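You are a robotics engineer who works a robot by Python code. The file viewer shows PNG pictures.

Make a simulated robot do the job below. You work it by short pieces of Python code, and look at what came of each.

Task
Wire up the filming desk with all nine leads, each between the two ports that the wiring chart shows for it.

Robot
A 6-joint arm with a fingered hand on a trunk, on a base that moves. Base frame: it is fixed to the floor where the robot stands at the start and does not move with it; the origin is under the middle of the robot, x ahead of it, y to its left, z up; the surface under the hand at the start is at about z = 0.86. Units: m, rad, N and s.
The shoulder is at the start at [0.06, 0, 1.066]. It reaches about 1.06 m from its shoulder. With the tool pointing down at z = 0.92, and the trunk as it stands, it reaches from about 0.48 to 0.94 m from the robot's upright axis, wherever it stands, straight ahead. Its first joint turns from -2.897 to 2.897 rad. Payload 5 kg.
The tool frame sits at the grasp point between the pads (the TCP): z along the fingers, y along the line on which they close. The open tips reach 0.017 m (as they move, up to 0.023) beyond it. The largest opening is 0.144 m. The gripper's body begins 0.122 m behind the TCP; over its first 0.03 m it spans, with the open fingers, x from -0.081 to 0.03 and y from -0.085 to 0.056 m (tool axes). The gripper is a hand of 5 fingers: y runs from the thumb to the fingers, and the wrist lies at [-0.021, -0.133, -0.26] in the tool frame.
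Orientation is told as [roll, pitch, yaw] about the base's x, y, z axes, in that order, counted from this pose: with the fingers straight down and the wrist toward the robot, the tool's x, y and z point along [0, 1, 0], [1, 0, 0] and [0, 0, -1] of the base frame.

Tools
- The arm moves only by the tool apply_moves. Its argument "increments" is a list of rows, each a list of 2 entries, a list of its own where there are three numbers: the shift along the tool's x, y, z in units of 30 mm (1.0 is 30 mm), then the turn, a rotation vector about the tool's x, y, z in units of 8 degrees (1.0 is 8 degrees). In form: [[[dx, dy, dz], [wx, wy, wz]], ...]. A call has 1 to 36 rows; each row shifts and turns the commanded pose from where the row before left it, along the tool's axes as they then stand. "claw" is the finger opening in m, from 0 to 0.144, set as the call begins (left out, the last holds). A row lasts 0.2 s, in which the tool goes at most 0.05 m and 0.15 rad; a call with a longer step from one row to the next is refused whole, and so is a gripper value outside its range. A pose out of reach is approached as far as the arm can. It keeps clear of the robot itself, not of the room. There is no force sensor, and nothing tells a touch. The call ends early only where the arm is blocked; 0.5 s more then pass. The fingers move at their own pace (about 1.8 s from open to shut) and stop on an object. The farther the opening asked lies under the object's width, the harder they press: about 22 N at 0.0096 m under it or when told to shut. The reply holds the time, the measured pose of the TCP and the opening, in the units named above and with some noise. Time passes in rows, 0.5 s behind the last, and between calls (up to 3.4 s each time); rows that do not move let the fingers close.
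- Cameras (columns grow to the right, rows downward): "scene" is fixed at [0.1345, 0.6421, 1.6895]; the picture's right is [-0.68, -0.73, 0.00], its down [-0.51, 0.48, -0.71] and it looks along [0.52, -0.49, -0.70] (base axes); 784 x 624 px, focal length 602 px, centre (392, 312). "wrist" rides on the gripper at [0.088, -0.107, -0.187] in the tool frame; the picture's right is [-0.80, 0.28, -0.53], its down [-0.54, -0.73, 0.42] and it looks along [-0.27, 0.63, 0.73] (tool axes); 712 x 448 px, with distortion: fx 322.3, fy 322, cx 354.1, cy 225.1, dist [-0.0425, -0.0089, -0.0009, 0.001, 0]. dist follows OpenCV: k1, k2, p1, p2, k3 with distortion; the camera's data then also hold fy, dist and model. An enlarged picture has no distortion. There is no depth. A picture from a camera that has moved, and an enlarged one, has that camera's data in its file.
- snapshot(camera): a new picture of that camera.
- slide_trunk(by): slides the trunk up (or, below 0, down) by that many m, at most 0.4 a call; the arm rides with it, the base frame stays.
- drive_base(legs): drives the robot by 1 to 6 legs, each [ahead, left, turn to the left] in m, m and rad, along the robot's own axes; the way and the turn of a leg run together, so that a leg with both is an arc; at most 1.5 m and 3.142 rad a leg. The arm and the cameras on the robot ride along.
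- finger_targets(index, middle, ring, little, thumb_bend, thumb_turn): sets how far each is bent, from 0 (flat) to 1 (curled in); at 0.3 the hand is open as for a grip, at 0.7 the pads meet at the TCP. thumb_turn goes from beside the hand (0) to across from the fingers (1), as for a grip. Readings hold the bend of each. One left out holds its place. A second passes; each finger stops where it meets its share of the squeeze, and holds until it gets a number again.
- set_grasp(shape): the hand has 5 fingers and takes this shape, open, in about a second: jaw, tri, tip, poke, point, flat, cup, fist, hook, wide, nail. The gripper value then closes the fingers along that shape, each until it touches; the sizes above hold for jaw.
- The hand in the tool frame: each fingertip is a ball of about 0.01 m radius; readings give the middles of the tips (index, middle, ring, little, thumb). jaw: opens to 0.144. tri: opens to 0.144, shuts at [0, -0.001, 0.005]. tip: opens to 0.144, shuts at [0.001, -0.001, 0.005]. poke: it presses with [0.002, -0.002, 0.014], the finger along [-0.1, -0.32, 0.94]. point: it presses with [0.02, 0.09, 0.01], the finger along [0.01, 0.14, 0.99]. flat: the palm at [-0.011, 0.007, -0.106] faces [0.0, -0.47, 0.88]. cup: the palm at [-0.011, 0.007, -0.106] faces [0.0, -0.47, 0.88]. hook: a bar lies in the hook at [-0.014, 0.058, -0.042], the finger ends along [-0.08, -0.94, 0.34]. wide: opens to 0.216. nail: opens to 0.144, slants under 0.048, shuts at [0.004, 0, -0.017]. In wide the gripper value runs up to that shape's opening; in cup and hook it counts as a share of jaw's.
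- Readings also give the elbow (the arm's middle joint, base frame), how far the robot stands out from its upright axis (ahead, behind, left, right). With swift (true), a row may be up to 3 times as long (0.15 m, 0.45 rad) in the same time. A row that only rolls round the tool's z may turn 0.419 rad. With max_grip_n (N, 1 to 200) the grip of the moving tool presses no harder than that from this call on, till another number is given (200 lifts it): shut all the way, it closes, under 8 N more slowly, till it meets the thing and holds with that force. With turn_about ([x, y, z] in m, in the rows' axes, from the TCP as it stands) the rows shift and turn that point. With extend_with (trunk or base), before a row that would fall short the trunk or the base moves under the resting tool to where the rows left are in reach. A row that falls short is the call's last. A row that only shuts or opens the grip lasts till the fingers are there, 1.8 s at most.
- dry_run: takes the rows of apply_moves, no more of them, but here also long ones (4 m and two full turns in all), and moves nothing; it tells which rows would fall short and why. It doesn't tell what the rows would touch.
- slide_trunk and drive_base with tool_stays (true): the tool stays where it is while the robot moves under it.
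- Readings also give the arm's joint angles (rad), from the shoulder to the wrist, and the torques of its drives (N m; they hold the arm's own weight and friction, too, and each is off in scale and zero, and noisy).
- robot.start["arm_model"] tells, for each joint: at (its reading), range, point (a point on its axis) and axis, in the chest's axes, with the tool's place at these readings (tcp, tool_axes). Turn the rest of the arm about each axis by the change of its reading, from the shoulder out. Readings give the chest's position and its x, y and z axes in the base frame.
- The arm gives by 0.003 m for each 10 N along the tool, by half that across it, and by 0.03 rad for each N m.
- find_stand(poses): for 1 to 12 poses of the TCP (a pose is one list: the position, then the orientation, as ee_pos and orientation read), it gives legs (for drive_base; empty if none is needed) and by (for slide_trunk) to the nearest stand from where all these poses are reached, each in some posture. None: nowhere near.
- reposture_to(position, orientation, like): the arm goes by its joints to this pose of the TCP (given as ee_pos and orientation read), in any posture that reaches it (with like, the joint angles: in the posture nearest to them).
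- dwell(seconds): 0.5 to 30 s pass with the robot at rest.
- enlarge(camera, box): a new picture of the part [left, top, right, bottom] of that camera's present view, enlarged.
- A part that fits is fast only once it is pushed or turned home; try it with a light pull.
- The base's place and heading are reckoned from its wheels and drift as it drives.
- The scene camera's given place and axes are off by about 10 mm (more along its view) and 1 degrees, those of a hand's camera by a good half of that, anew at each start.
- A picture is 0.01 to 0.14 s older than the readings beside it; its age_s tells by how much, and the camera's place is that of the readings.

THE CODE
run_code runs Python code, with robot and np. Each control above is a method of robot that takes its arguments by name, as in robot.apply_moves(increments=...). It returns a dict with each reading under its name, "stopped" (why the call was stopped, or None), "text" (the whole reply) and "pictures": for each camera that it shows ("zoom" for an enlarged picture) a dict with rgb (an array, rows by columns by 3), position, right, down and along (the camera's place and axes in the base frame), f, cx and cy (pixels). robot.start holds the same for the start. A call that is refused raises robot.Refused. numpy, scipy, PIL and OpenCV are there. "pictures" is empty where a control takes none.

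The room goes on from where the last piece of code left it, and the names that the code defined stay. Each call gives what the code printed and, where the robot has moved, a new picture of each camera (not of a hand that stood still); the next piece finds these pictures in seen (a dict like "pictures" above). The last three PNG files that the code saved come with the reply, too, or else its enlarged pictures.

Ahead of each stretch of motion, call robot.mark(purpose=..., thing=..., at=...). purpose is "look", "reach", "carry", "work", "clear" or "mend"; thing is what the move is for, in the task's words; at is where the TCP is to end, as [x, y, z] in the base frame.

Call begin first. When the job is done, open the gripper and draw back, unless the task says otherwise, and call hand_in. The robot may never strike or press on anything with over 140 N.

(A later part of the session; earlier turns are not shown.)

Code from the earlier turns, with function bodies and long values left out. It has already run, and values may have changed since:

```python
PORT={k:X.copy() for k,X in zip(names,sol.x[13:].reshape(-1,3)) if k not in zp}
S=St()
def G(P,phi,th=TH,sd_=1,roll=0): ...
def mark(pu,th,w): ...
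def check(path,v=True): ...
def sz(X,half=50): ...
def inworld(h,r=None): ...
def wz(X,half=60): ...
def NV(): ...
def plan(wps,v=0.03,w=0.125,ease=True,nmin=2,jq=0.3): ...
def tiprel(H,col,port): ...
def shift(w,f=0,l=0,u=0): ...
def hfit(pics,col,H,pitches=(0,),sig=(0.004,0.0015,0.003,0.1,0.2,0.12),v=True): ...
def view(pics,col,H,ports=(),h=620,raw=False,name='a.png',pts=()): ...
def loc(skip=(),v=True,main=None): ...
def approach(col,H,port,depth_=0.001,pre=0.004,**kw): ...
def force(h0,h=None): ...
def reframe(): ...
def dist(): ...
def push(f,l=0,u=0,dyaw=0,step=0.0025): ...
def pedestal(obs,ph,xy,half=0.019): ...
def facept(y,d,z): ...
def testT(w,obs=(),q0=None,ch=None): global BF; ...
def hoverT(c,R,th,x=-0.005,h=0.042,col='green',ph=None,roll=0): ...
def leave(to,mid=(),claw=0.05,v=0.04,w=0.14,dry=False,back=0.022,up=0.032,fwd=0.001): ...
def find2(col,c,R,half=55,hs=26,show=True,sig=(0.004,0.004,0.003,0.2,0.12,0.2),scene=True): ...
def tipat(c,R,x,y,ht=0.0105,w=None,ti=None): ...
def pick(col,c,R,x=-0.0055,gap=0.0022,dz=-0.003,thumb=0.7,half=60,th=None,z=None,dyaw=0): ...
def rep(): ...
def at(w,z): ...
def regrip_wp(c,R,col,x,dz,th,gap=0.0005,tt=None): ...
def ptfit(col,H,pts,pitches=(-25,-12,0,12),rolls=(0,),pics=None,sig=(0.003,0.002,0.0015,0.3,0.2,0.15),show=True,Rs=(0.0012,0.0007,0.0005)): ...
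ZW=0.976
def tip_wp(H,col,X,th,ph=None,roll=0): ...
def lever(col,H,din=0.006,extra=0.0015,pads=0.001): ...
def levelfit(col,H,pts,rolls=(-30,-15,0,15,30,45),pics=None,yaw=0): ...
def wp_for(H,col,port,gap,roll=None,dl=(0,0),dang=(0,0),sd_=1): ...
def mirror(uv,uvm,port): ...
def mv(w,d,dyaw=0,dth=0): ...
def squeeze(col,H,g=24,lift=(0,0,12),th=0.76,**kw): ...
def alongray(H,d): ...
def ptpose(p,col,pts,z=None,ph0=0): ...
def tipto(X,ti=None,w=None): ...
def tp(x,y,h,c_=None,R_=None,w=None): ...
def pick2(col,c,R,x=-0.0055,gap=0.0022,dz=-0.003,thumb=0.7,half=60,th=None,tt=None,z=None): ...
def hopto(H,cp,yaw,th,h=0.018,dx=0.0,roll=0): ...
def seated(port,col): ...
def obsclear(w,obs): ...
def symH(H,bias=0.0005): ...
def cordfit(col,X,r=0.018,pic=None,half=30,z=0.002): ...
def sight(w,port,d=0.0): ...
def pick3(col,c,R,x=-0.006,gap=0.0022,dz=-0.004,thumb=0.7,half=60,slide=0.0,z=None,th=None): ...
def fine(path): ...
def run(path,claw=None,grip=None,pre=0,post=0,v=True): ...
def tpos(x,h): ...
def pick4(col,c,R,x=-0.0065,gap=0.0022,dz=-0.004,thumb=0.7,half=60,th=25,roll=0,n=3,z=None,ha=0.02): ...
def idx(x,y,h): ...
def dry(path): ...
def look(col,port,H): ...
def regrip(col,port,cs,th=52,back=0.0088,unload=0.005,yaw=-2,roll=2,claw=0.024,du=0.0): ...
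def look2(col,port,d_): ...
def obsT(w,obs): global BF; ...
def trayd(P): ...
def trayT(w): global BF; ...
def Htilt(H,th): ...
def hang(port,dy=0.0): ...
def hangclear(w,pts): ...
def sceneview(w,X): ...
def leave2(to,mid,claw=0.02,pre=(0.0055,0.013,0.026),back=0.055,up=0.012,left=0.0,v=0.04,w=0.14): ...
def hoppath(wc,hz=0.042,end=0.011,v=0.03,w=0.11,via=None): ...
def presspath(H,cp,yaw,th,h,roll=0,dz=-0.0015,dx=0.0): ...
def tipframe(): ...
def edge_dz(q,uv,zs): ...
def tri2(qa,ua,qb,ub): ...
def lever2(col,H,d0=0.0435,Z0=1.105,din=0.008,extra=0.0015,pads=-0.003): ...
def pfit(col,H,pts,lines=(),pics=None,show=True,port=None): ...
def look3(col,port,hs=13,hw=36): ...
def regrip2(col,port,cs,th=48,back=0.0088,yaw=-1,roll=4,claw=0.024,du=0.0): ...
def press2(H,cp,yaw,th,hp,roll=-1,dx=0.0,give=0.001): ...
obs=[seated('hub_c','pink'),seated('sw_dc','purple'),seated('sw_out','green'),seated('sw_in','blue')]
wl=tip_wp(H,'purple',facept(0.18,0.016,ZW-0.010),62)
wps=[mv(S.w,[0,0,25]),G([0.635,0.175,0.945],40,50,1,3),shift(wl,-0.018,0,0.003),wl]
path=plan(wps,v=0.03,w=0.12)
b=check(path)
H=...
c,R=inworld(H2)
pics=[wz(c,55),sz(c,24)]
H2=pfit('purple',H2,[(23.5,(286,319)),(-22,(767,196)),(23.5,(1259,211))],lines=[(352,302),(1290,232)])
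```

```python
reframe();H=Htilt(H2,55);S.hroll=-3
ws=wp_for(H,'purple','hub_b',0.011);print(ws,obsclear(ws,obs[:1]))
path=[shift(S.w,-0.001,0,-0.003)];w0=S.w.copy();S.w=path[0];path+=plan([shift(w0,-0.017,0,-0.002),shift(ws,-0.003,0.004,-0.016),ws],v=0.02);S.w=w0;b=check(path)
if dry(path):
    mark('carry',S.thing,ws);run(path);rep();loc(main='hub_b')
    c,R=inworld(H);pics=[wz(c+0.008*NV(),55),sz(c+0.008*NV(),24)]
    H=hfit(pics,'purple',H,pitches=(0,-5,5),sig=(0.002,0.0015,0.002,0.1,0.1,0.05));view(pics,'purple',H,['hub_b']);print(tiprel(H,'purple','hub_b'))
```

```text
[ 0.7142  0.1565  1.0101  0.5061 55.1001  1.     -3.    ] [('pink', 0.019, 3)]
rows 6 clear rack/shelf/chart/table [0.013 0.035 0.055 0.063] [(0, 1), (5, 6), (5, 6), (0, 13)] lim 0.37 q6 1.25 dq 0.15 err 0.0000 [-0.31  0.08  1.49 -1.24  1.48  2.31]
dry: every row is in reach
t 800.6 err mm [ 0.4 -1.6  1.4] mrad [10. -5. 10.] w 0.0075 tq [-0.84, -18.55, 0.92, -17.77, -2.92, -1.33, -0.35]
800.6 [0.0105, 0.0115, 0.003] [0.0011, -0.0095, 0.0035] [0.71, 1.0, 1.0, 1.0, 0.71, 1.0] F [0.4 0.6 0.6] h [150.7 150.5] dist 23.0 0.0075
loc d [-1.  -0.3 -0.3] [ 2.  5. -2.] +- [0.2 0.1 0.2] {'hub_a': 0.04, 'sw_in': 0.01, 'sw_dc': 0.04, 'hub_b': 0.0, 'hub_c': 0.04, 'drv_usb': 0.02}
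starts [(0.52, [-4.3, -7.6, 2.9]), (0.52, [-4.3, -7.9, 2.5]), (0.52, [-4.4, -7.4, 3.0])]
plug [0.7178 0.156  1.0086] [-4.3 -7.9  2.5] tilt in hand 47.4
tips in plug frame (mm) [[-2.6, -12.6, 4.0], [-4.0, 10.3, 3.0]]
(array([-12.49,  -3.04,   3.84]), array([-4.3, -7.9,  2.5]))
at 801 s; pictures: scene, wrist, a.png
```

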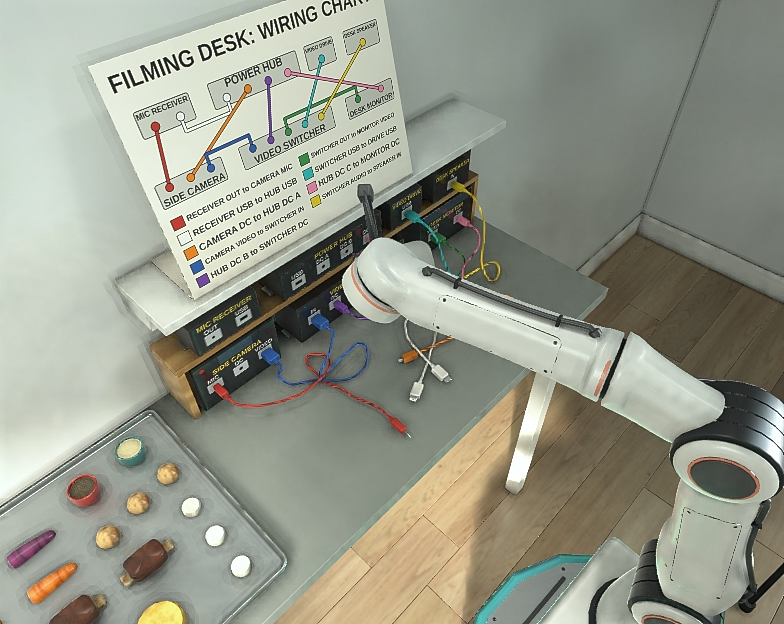

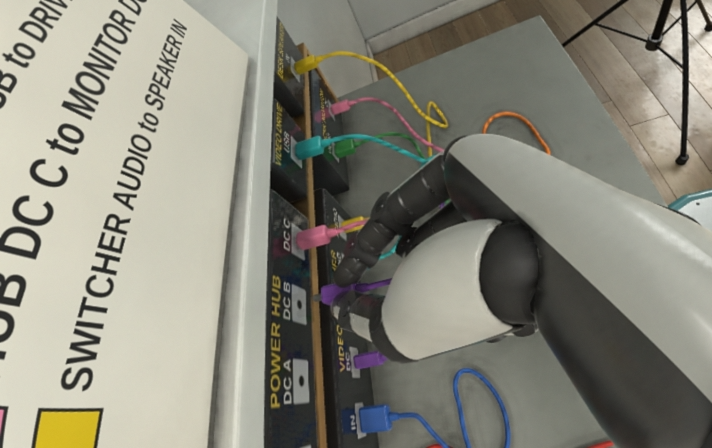

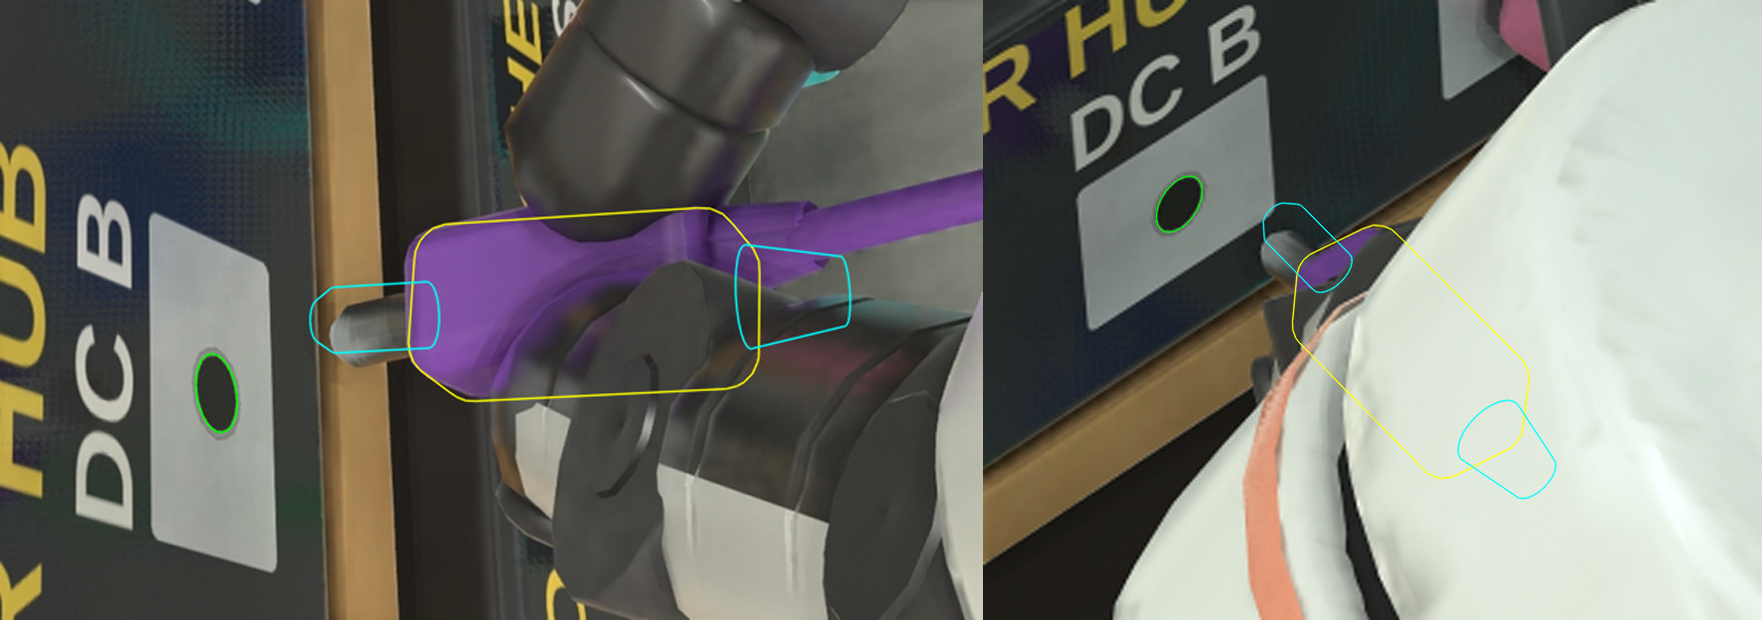

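```python
Hb=Htilt(H2,58)
H=pfit('purple',Hb,[(23.5,(337,340)),(-22,(820,233)),(23.5,(1272,246))],lines=[(405,324)],port='hub_b')
```

```text
plug [0.7185 0.1541 1.0083] [1.7 1.4 4. ] tilt 56.5 res [ 0.4 -0.4 -0.  -0.  -0.5 -0.2 -0.2]
tips in plug frame (mm) [[-5.1, -10.3, 3.9], [-4.0, 12.6, 2.2]]
tip [-11.51  -2.45  -0.33] [1.7 1.4 4. ]
at 801 s; pictures: a.png
```

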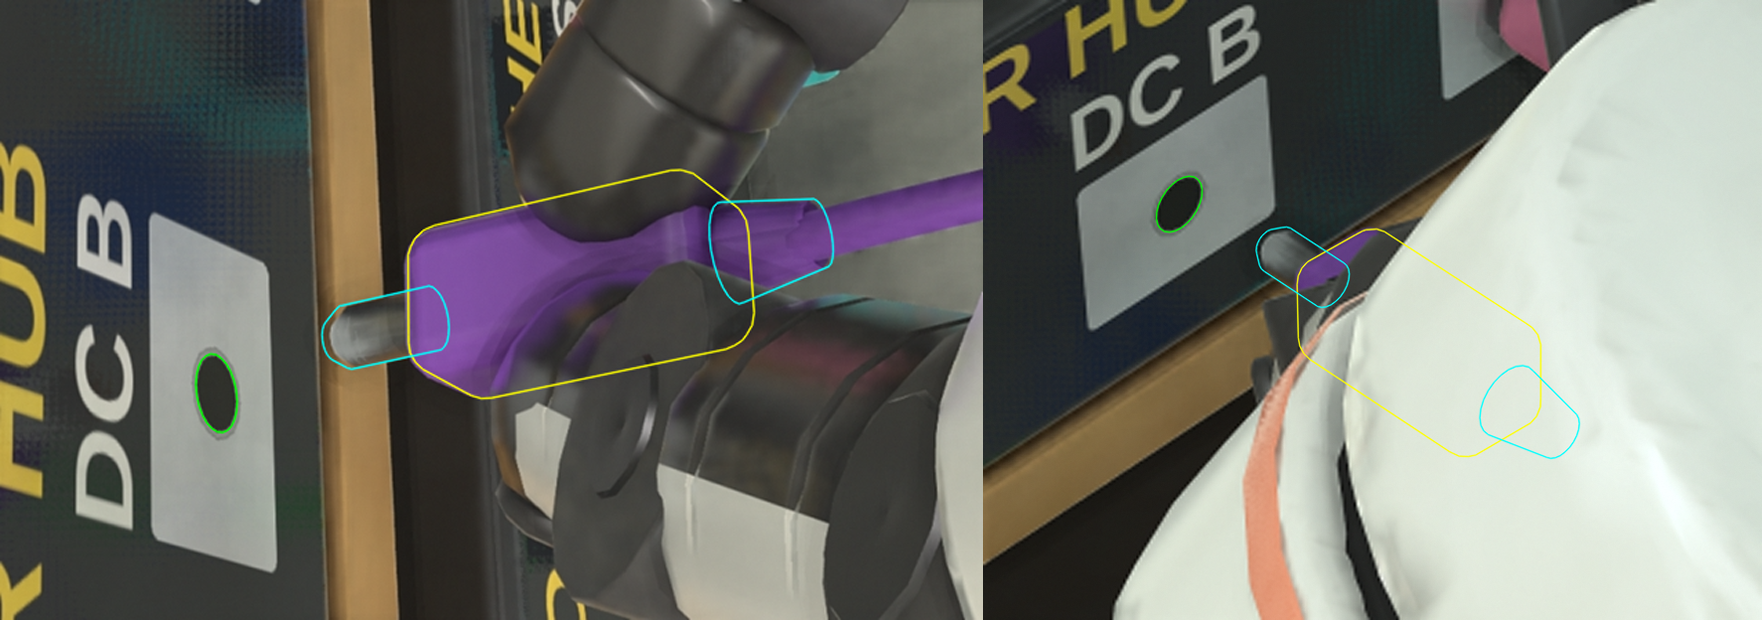

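```python
mark('work',S.thing,wp_for(H,'purple','hub_b',-0.01));S.roll=4
approach('purple',H,'hub_b',-0.0012);h1=S.last;loc(main='hub_b')
X=PORT['hub_b']-0.012*NV();pics=[wz(X,44),sz(X,20)];view(pics,'purple',H,['hub_b']);print(tiprel(H,'purple','hub_b'));rep()
```

```text
rows 4 clear rack/shelf/chart/table [0.017 0.03  0.051 0.115] [(3, 1), (3, 6), (3, 6), (1, 13)] lim 0.66 q6 1.44 dq 0.03 err 0.0000 [-0.31  0.09  1.49 -1.25  1.44  2.34]
t 801.7 err mm [-2.  -0.4  1.8] mrad [17. -6. 11.] w 0.0075 tq [-0.09, -18.51, 1.23, -17.88, -2.85, -1.56, -0.34]
loc d [ 1.3 -0.2 -0. ] [ 3.  3. -2.] +- [0.2 0.1 0.2] {'hub_a': 0.07, 'sw_in': 0.01, 'sw_dc': 0.02, 'hub_b': 0.0, 'hub_c': 0.08, 'drv_usb': 0.03}
(array([-1.34,  1.22,  0.7 ]), array([ 2.5, -0.2,  3.7]))
801.7 [0.0105, 0.0115, 0.003] [0.0011, -0.0095, 0.0035] [0.71, 1.0, 1.0, 1.0, 0.71, 1.0] F [1.8 0.3 0.3] h [150.7 150.4] dist 23.0 0.0075
at 802 s; pictures: scene, wrist, a.png
```

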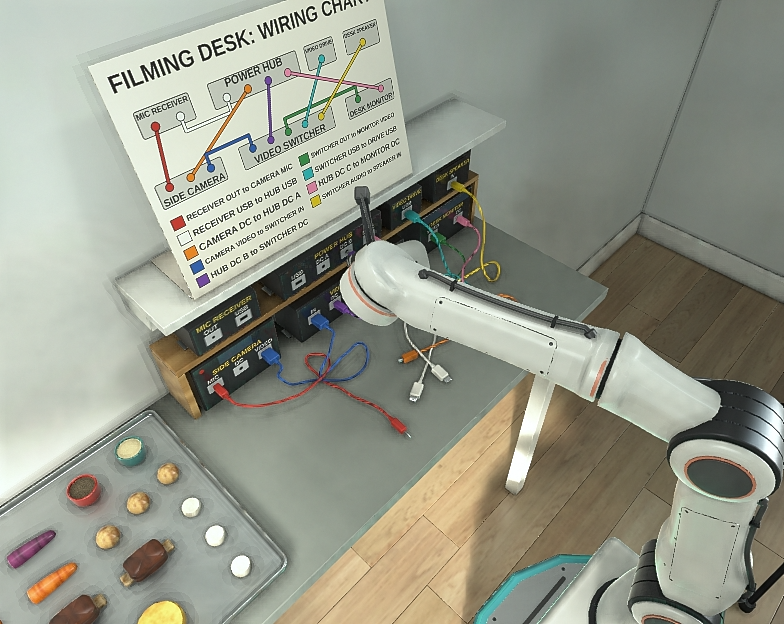

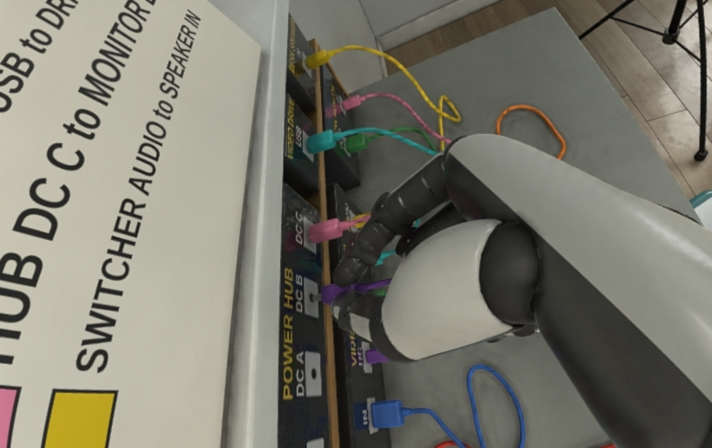

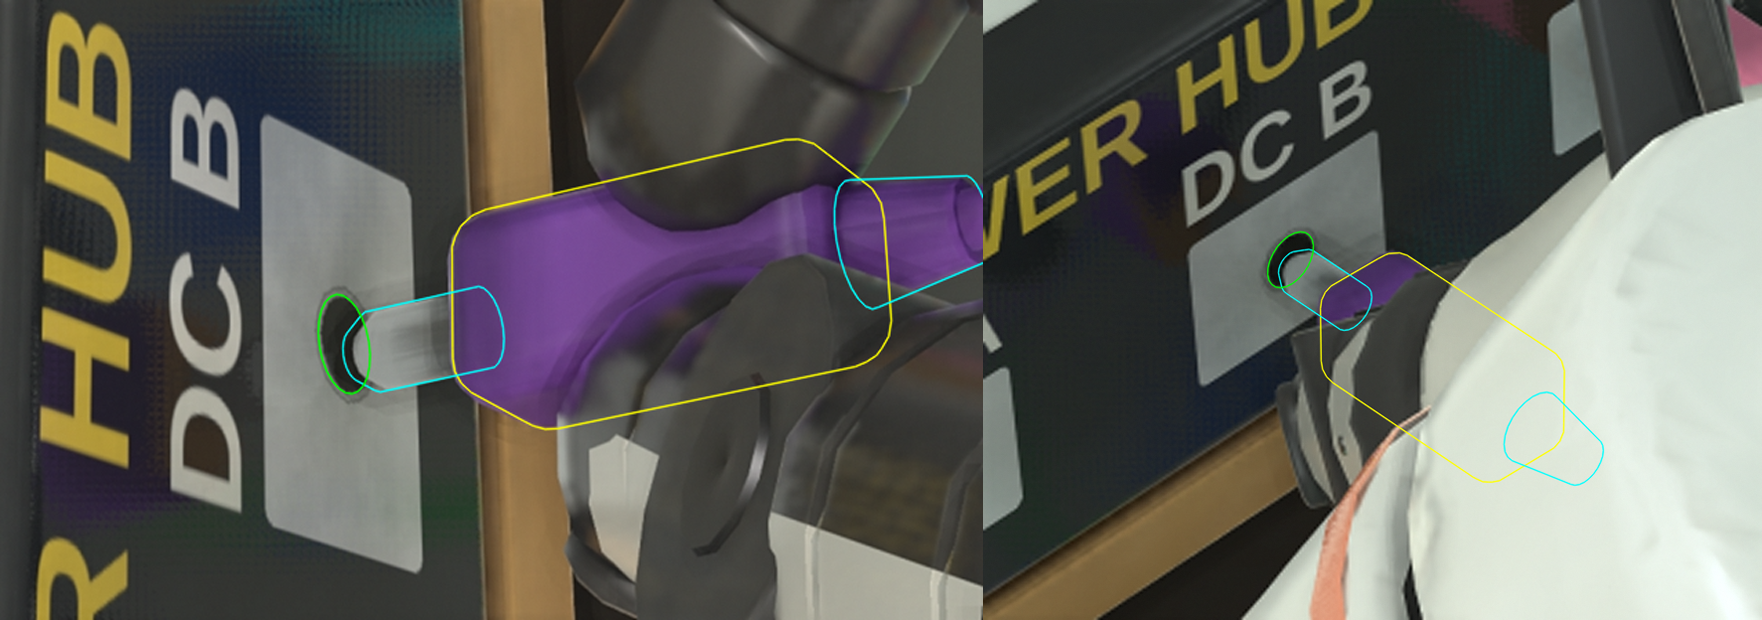

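```python
push(0.0105,l=-0.001,u=-0.0006);rep();Hs=look2('purple','hub_b',0.0045);print(force(h1))
```

```text
t 803.1 err mm [-5.2  0.   2.2] mrad [20. -6.  8.] w 0.0074 tq [0.02, -18.26, 0.9, -18.82, -2.97, -2.71, -0.33]
force F,L,U [5.3 0.5 0.5] [ 0.6 -0.6 -0.3  0.   0.1 -0.1 -0. ]
803.1 [0.0096, 0.0115, 0.0036] [0.0007, -0.0086, 0.0019] [0.7, 1.0, 1.0, 1.0, 0.71, 1.0] F [7.1 0.8 0.8] h [149.5 150.5] dist 22.0 0.0074
tips in plug frame (mm) [[-4.1, -9.6, 3.9], [-4.8, 12.4, 3.4]]
(array([5.3, 0.5, 0.5]), array([ 0.6, -0.6, -0.3,  0. ,  0.1, -0.1, -0. ]))
at 803 s; pictures: scene, wrist, a.png, b.png
```

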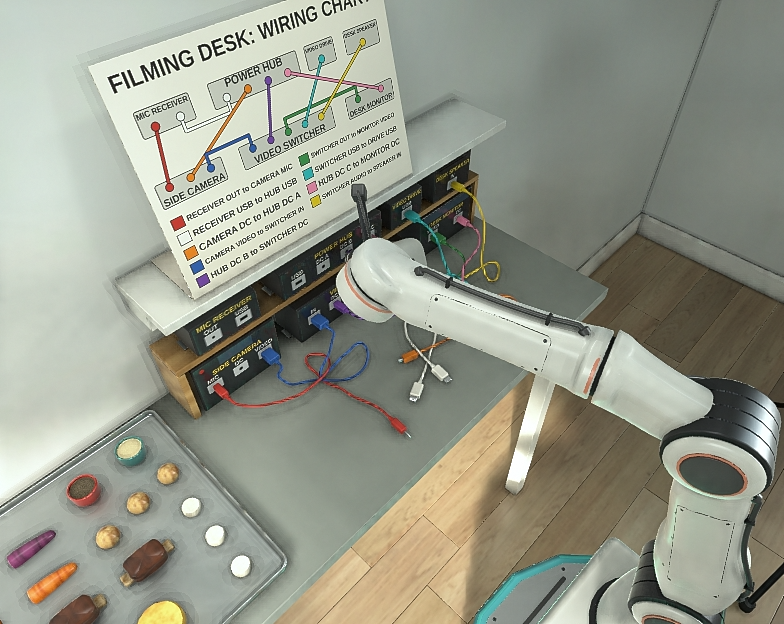

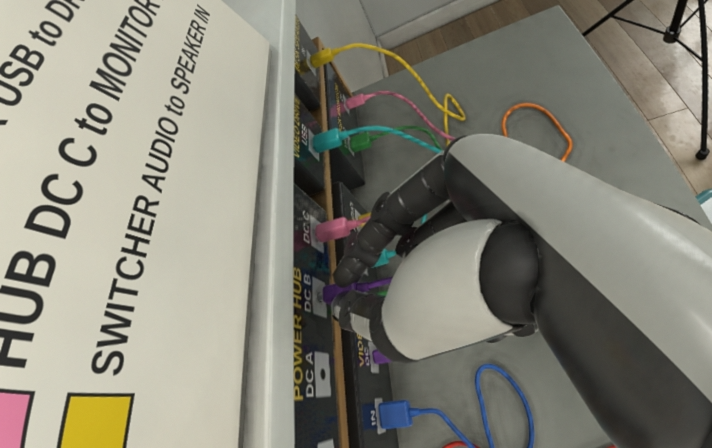

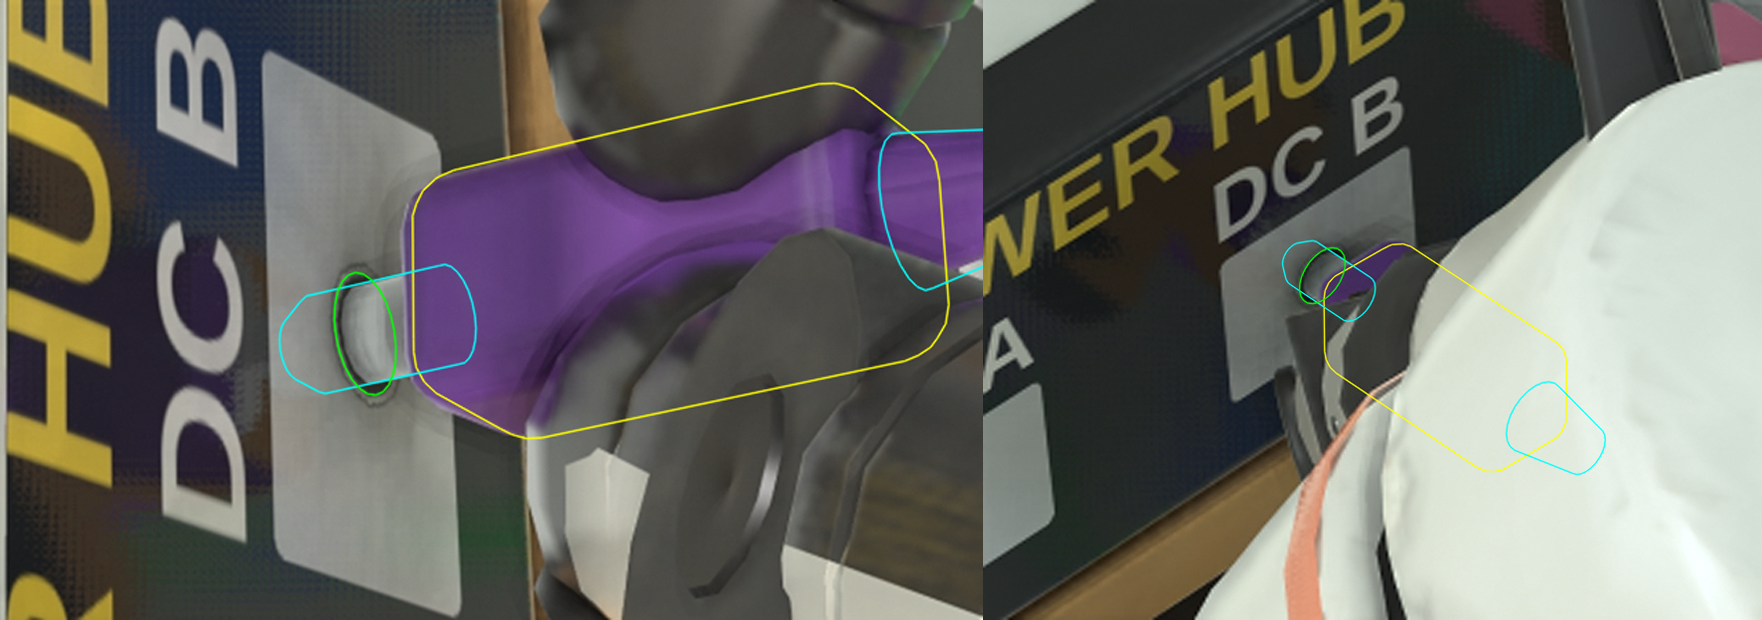

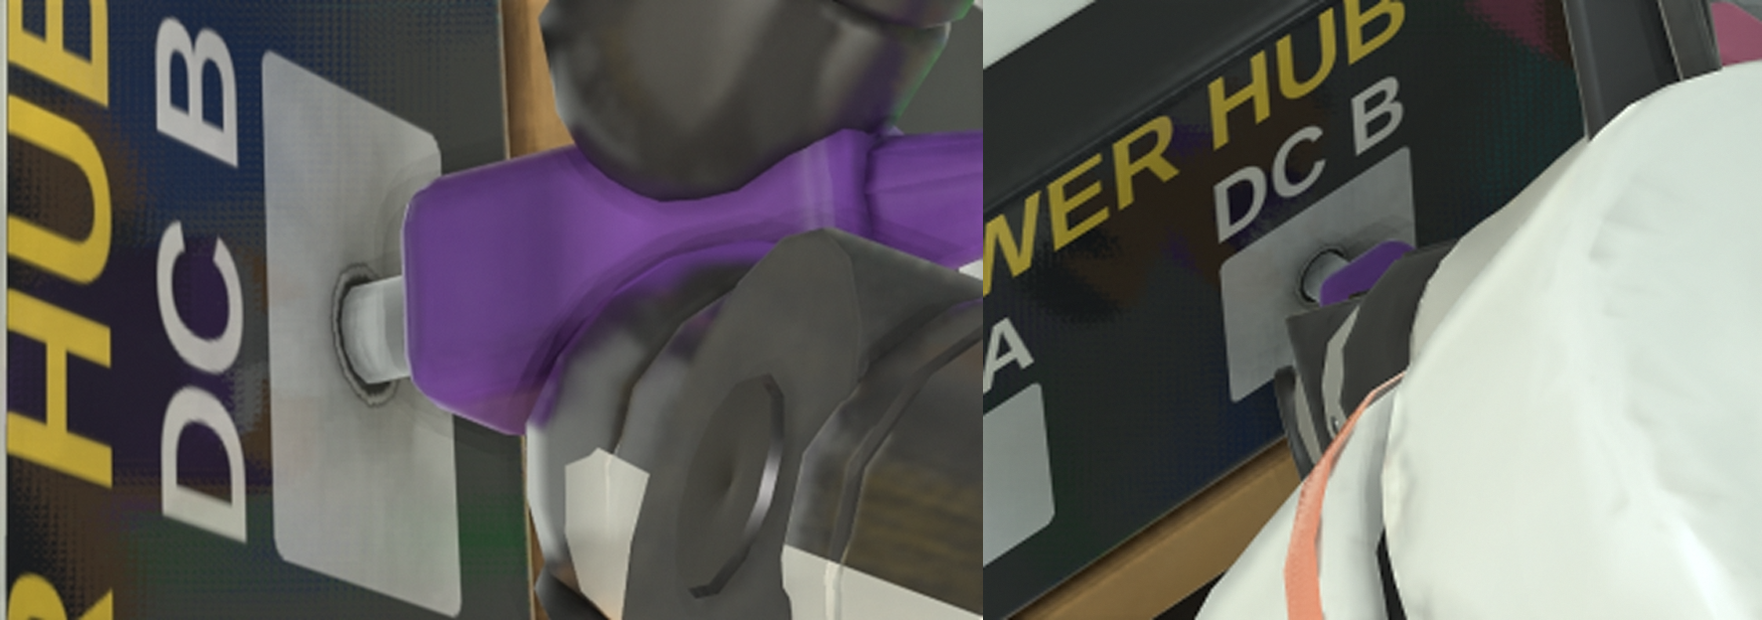

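```python
push(0.0035,l=0.0003,u=-0.001);rep();Hs=look2('purple','hub_b',0.0062)
```

```text
t 803.8 err mm [-6.1 -1.2  3.1] mrad [20. -7.  6.] w 0.0074 tq [-0.71, -17.12, 0.55, -18.5, -2.95, -3.36, -0.33]
force F,L,U [ 9.   1.1 -0.3] [ 0.3 -0.7 -0.7  0.4  0.1 -0.1  0. ]
803.8 [0.0096, 0.0115, 0.0036] [-0.0002, -0.0079, 0.0033] [0.7, 1.0, 1.0, 1.0, 0.71, 1.0] F [10.8  1.4  0. ] h [149.4 148.7] dist 21.7 0.0074
tips in plug frame (mm) [[-3.4, -10.0, 4.1], [-3.6, 11.6, 2.0]]
at 805 s; pictures: scene, wrist, a.png, b.png
```

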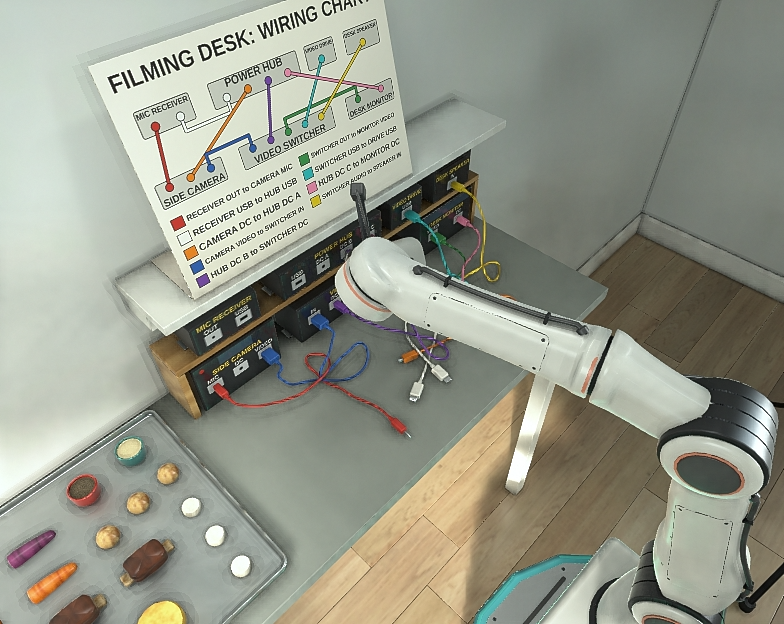

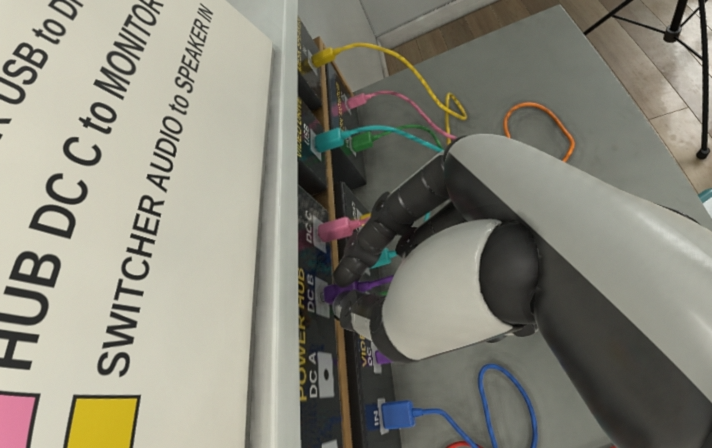

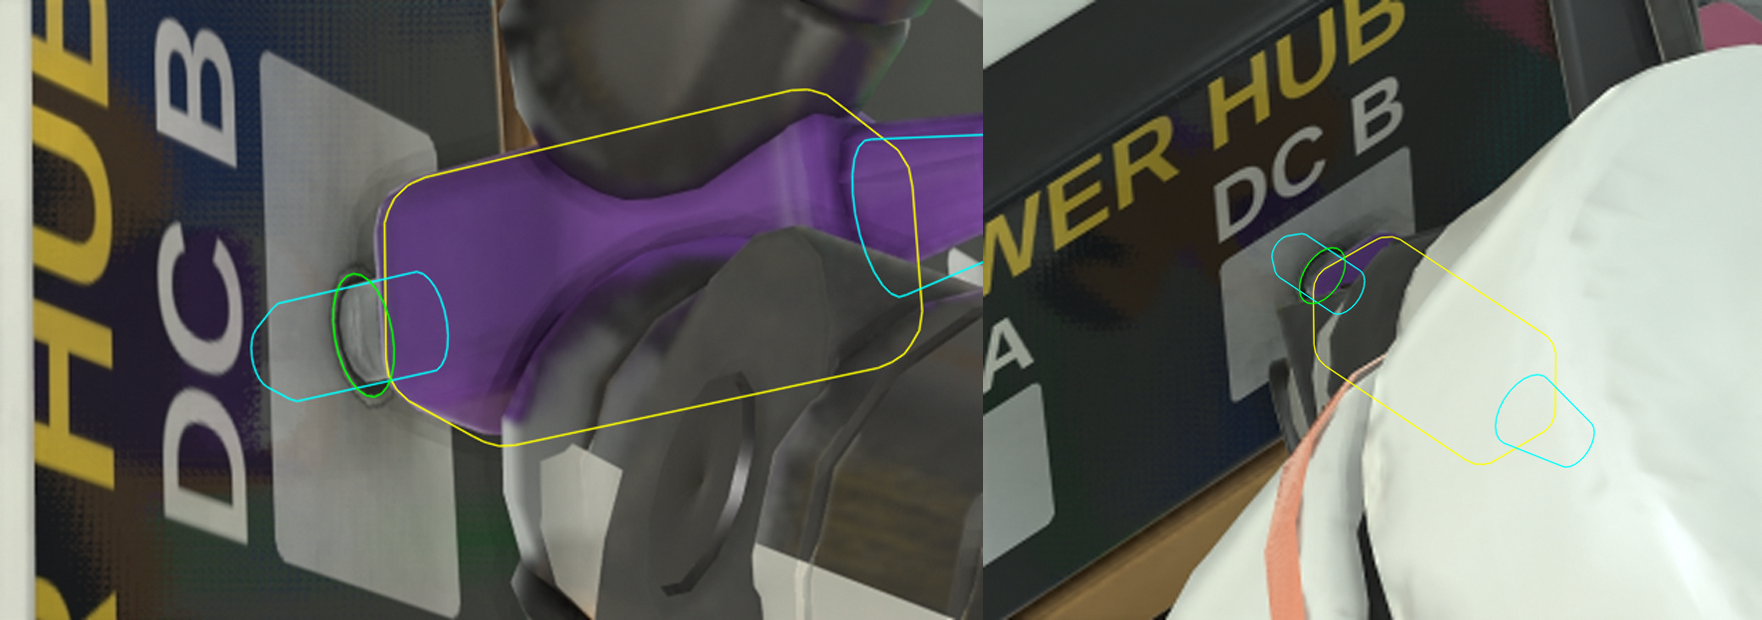

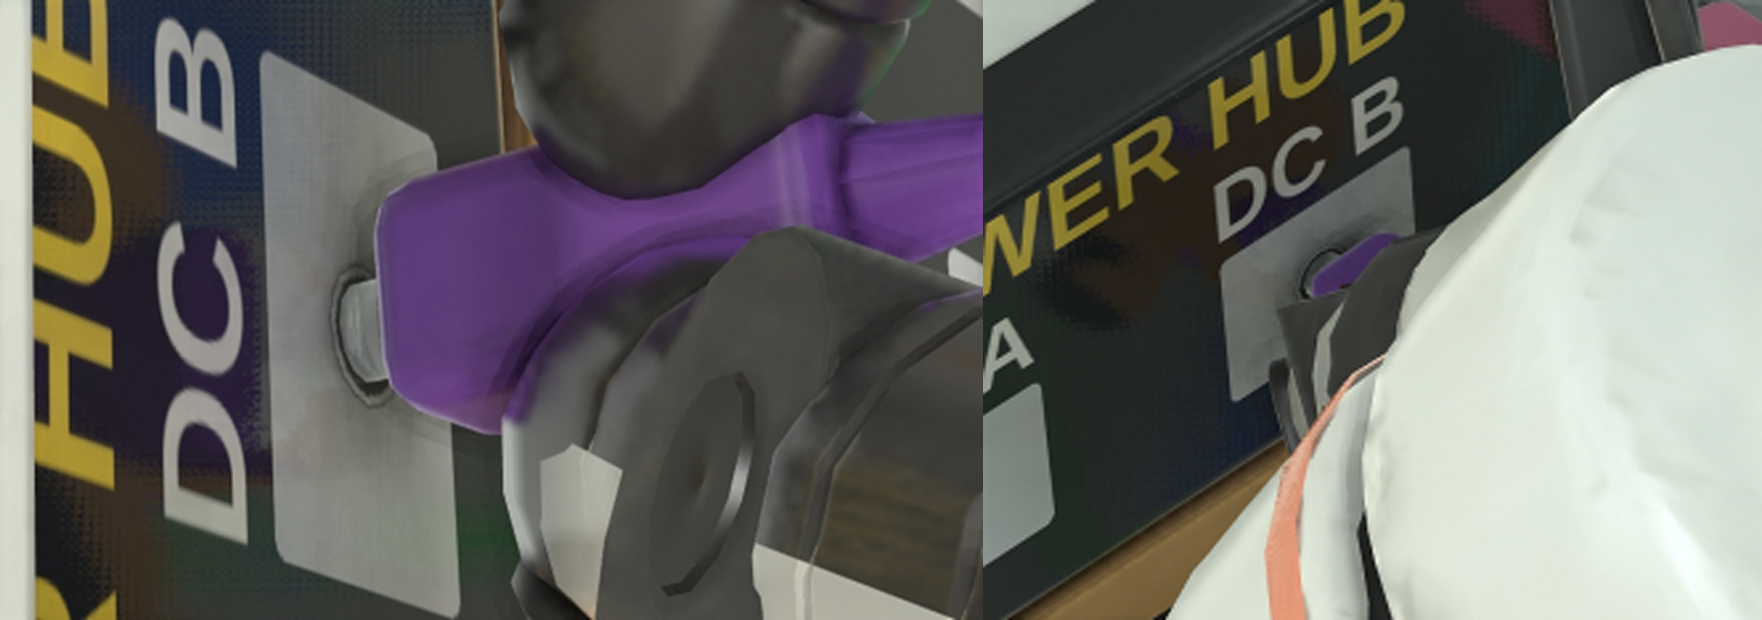

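```python
push(0.005,l=0.0012,u=-0.0008,dyaw=-1);rep();Hs=look2('purple','hub_b',0.0095)
```

```text
t 806.1 err mm [-6.7 -1.3  2.9] mrad [21. -6.  3.] w 0.0074 tq [-1.45, -17.28, 0.88, -18.61, -3.22, -3.38, -0.35]
force F,L,U [8.7 1.2 0.4] [-0.4 -0.3 -0.4  0.7 -0.1 -0.  -0. ]
806.1 [0.0107, 0.0122, 0.0033] [-0.0012, -0.008, 0.0034] [0.7, 1.0, 1.0, 1.0, 0.71, 1.0] F [10.4  1.5  0.7] h [149.2 146.9] dist 23.4 0.0074
tips in plug frame (mm) [[-2.6, -10.2, 4.1], [-2.8, 12.9, 0.3]]
at 806 s; pictures: scene, wrist, a.png, b.png
```

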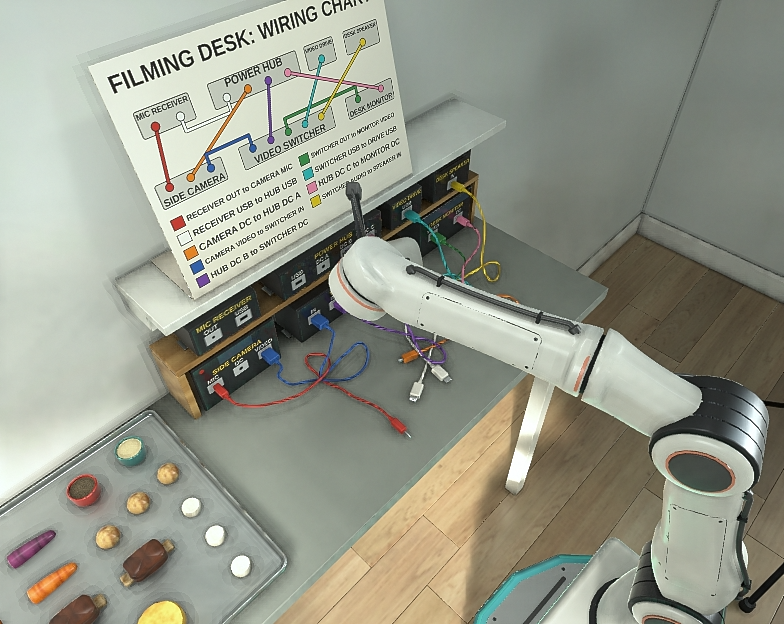

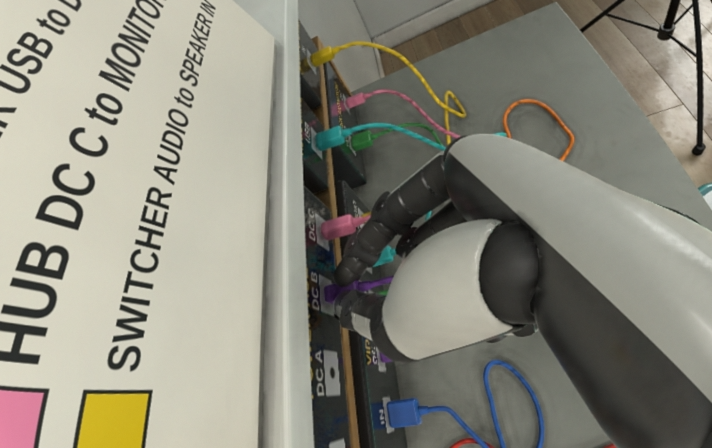

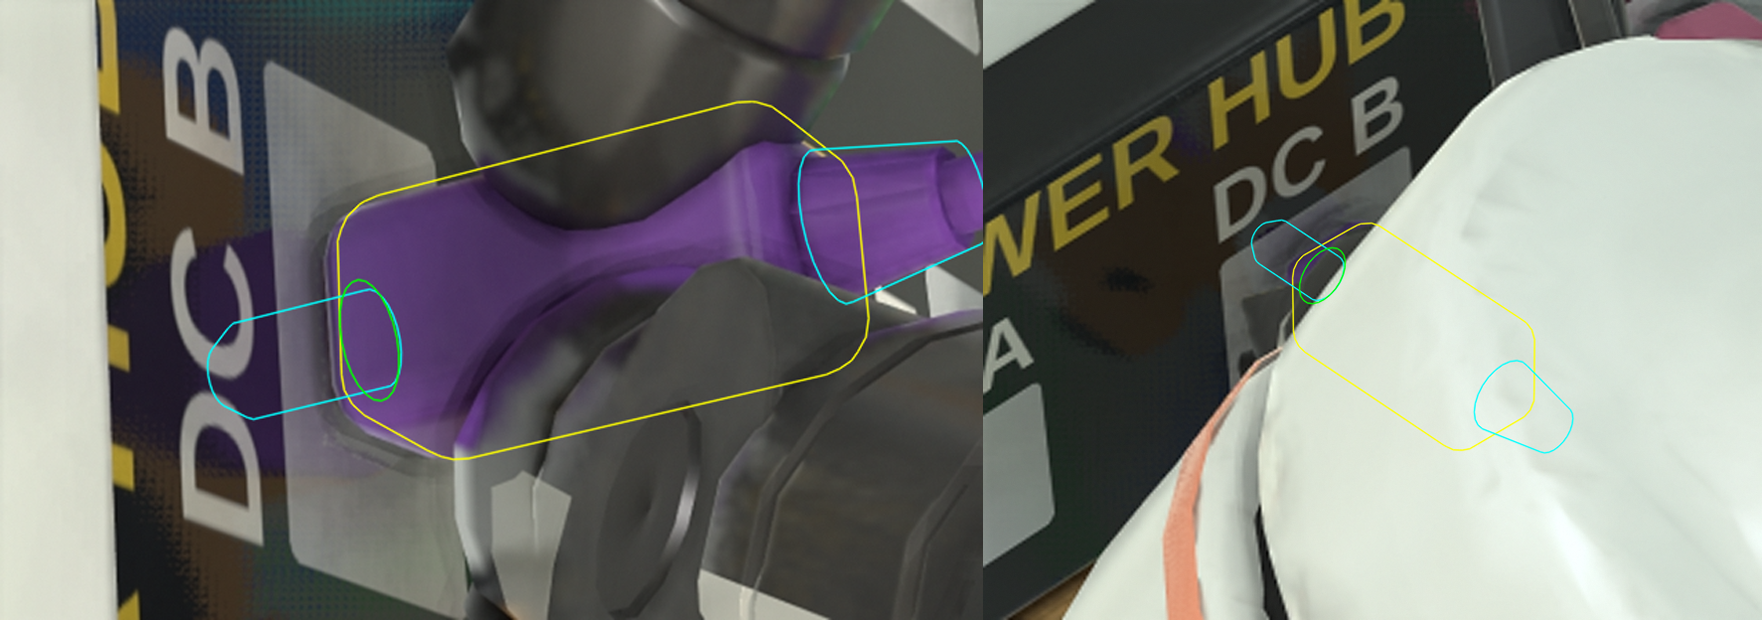

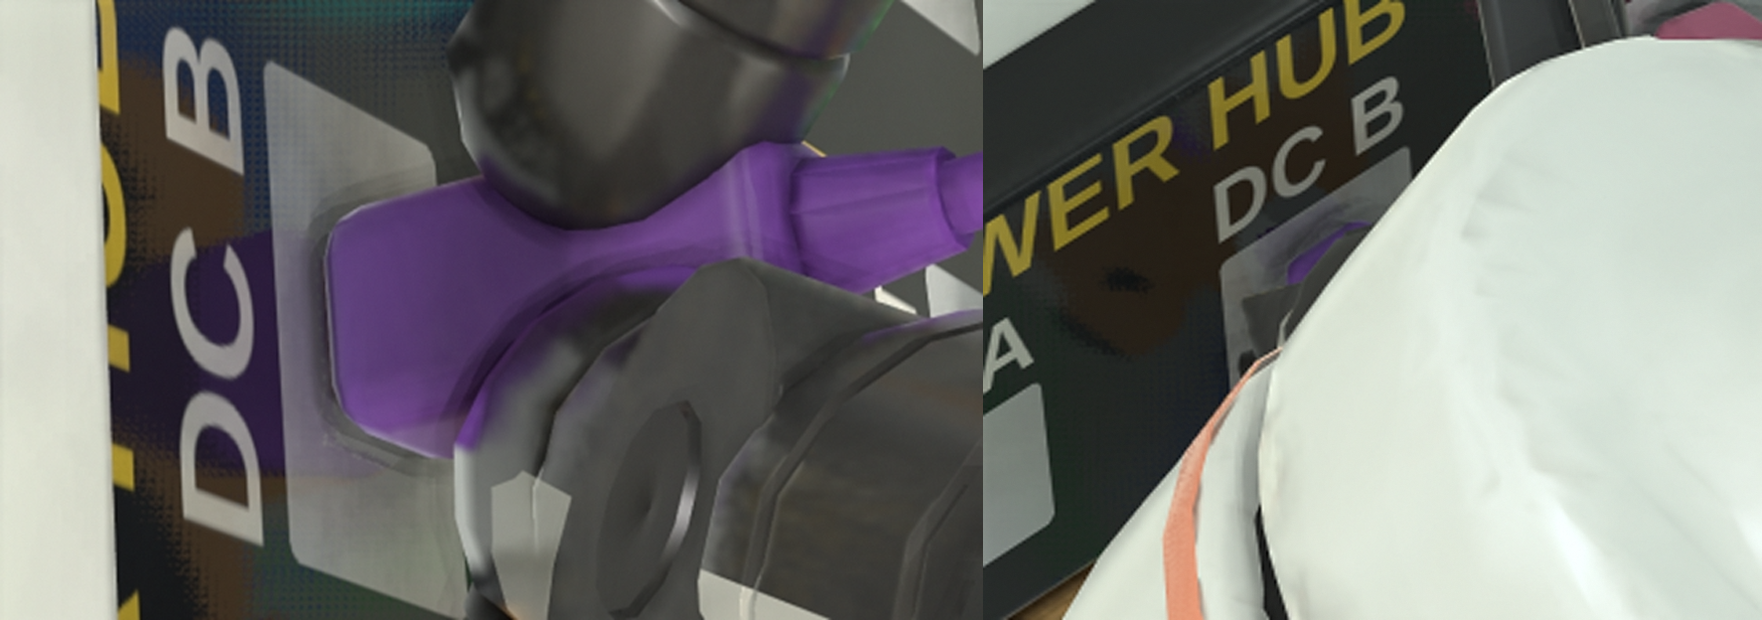

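```python
push(0.0015);push(-0.0095,step=0.005);rep();Hs=look2('purple','hub_b',0.0099)
```

```text
t 806.7 err mm [-6.2 -0.9  3.9] mrad [21. -6.  3.] w 0.0074 tq [-0.38, -17.67, 0.57, -18.54, -3.03, -3.68, -0.35]
force F,L,U [10.2  1.   0. ] [ 0.6 -1.3 -0.7  0.7  0.1 -0.1 -0. ]
t 807.6 err mm [ 0.5 -0.3  1.3] mrad [15. -9. 10.] w 0.0075 tq [-0.67, -19.97, 0.51, -16.99, -2.25, -0.67, -0.49]
force F,L,U [-5.7  1.5 -0.2] [ 0.4 -0.5 -0.7  0.1  0.1 -0.  -0. ]
807.6 [0.0102, 0.0127, 0.0026] [-0.0009, -0.0079, 0.0032] [0.7, 1.0, 1.0, 1.0, 0.71, 1.0] F [-3.9  1.8  0.1] h [147.5 145.6] dist 23.4 0.0075
tips in plug frame (mm) [[-5.4, -9.8, 3.1], [-4.8, 13.3, -0.3]]
at 808 s; pictures: scene, wrist, a.png, b.png
```

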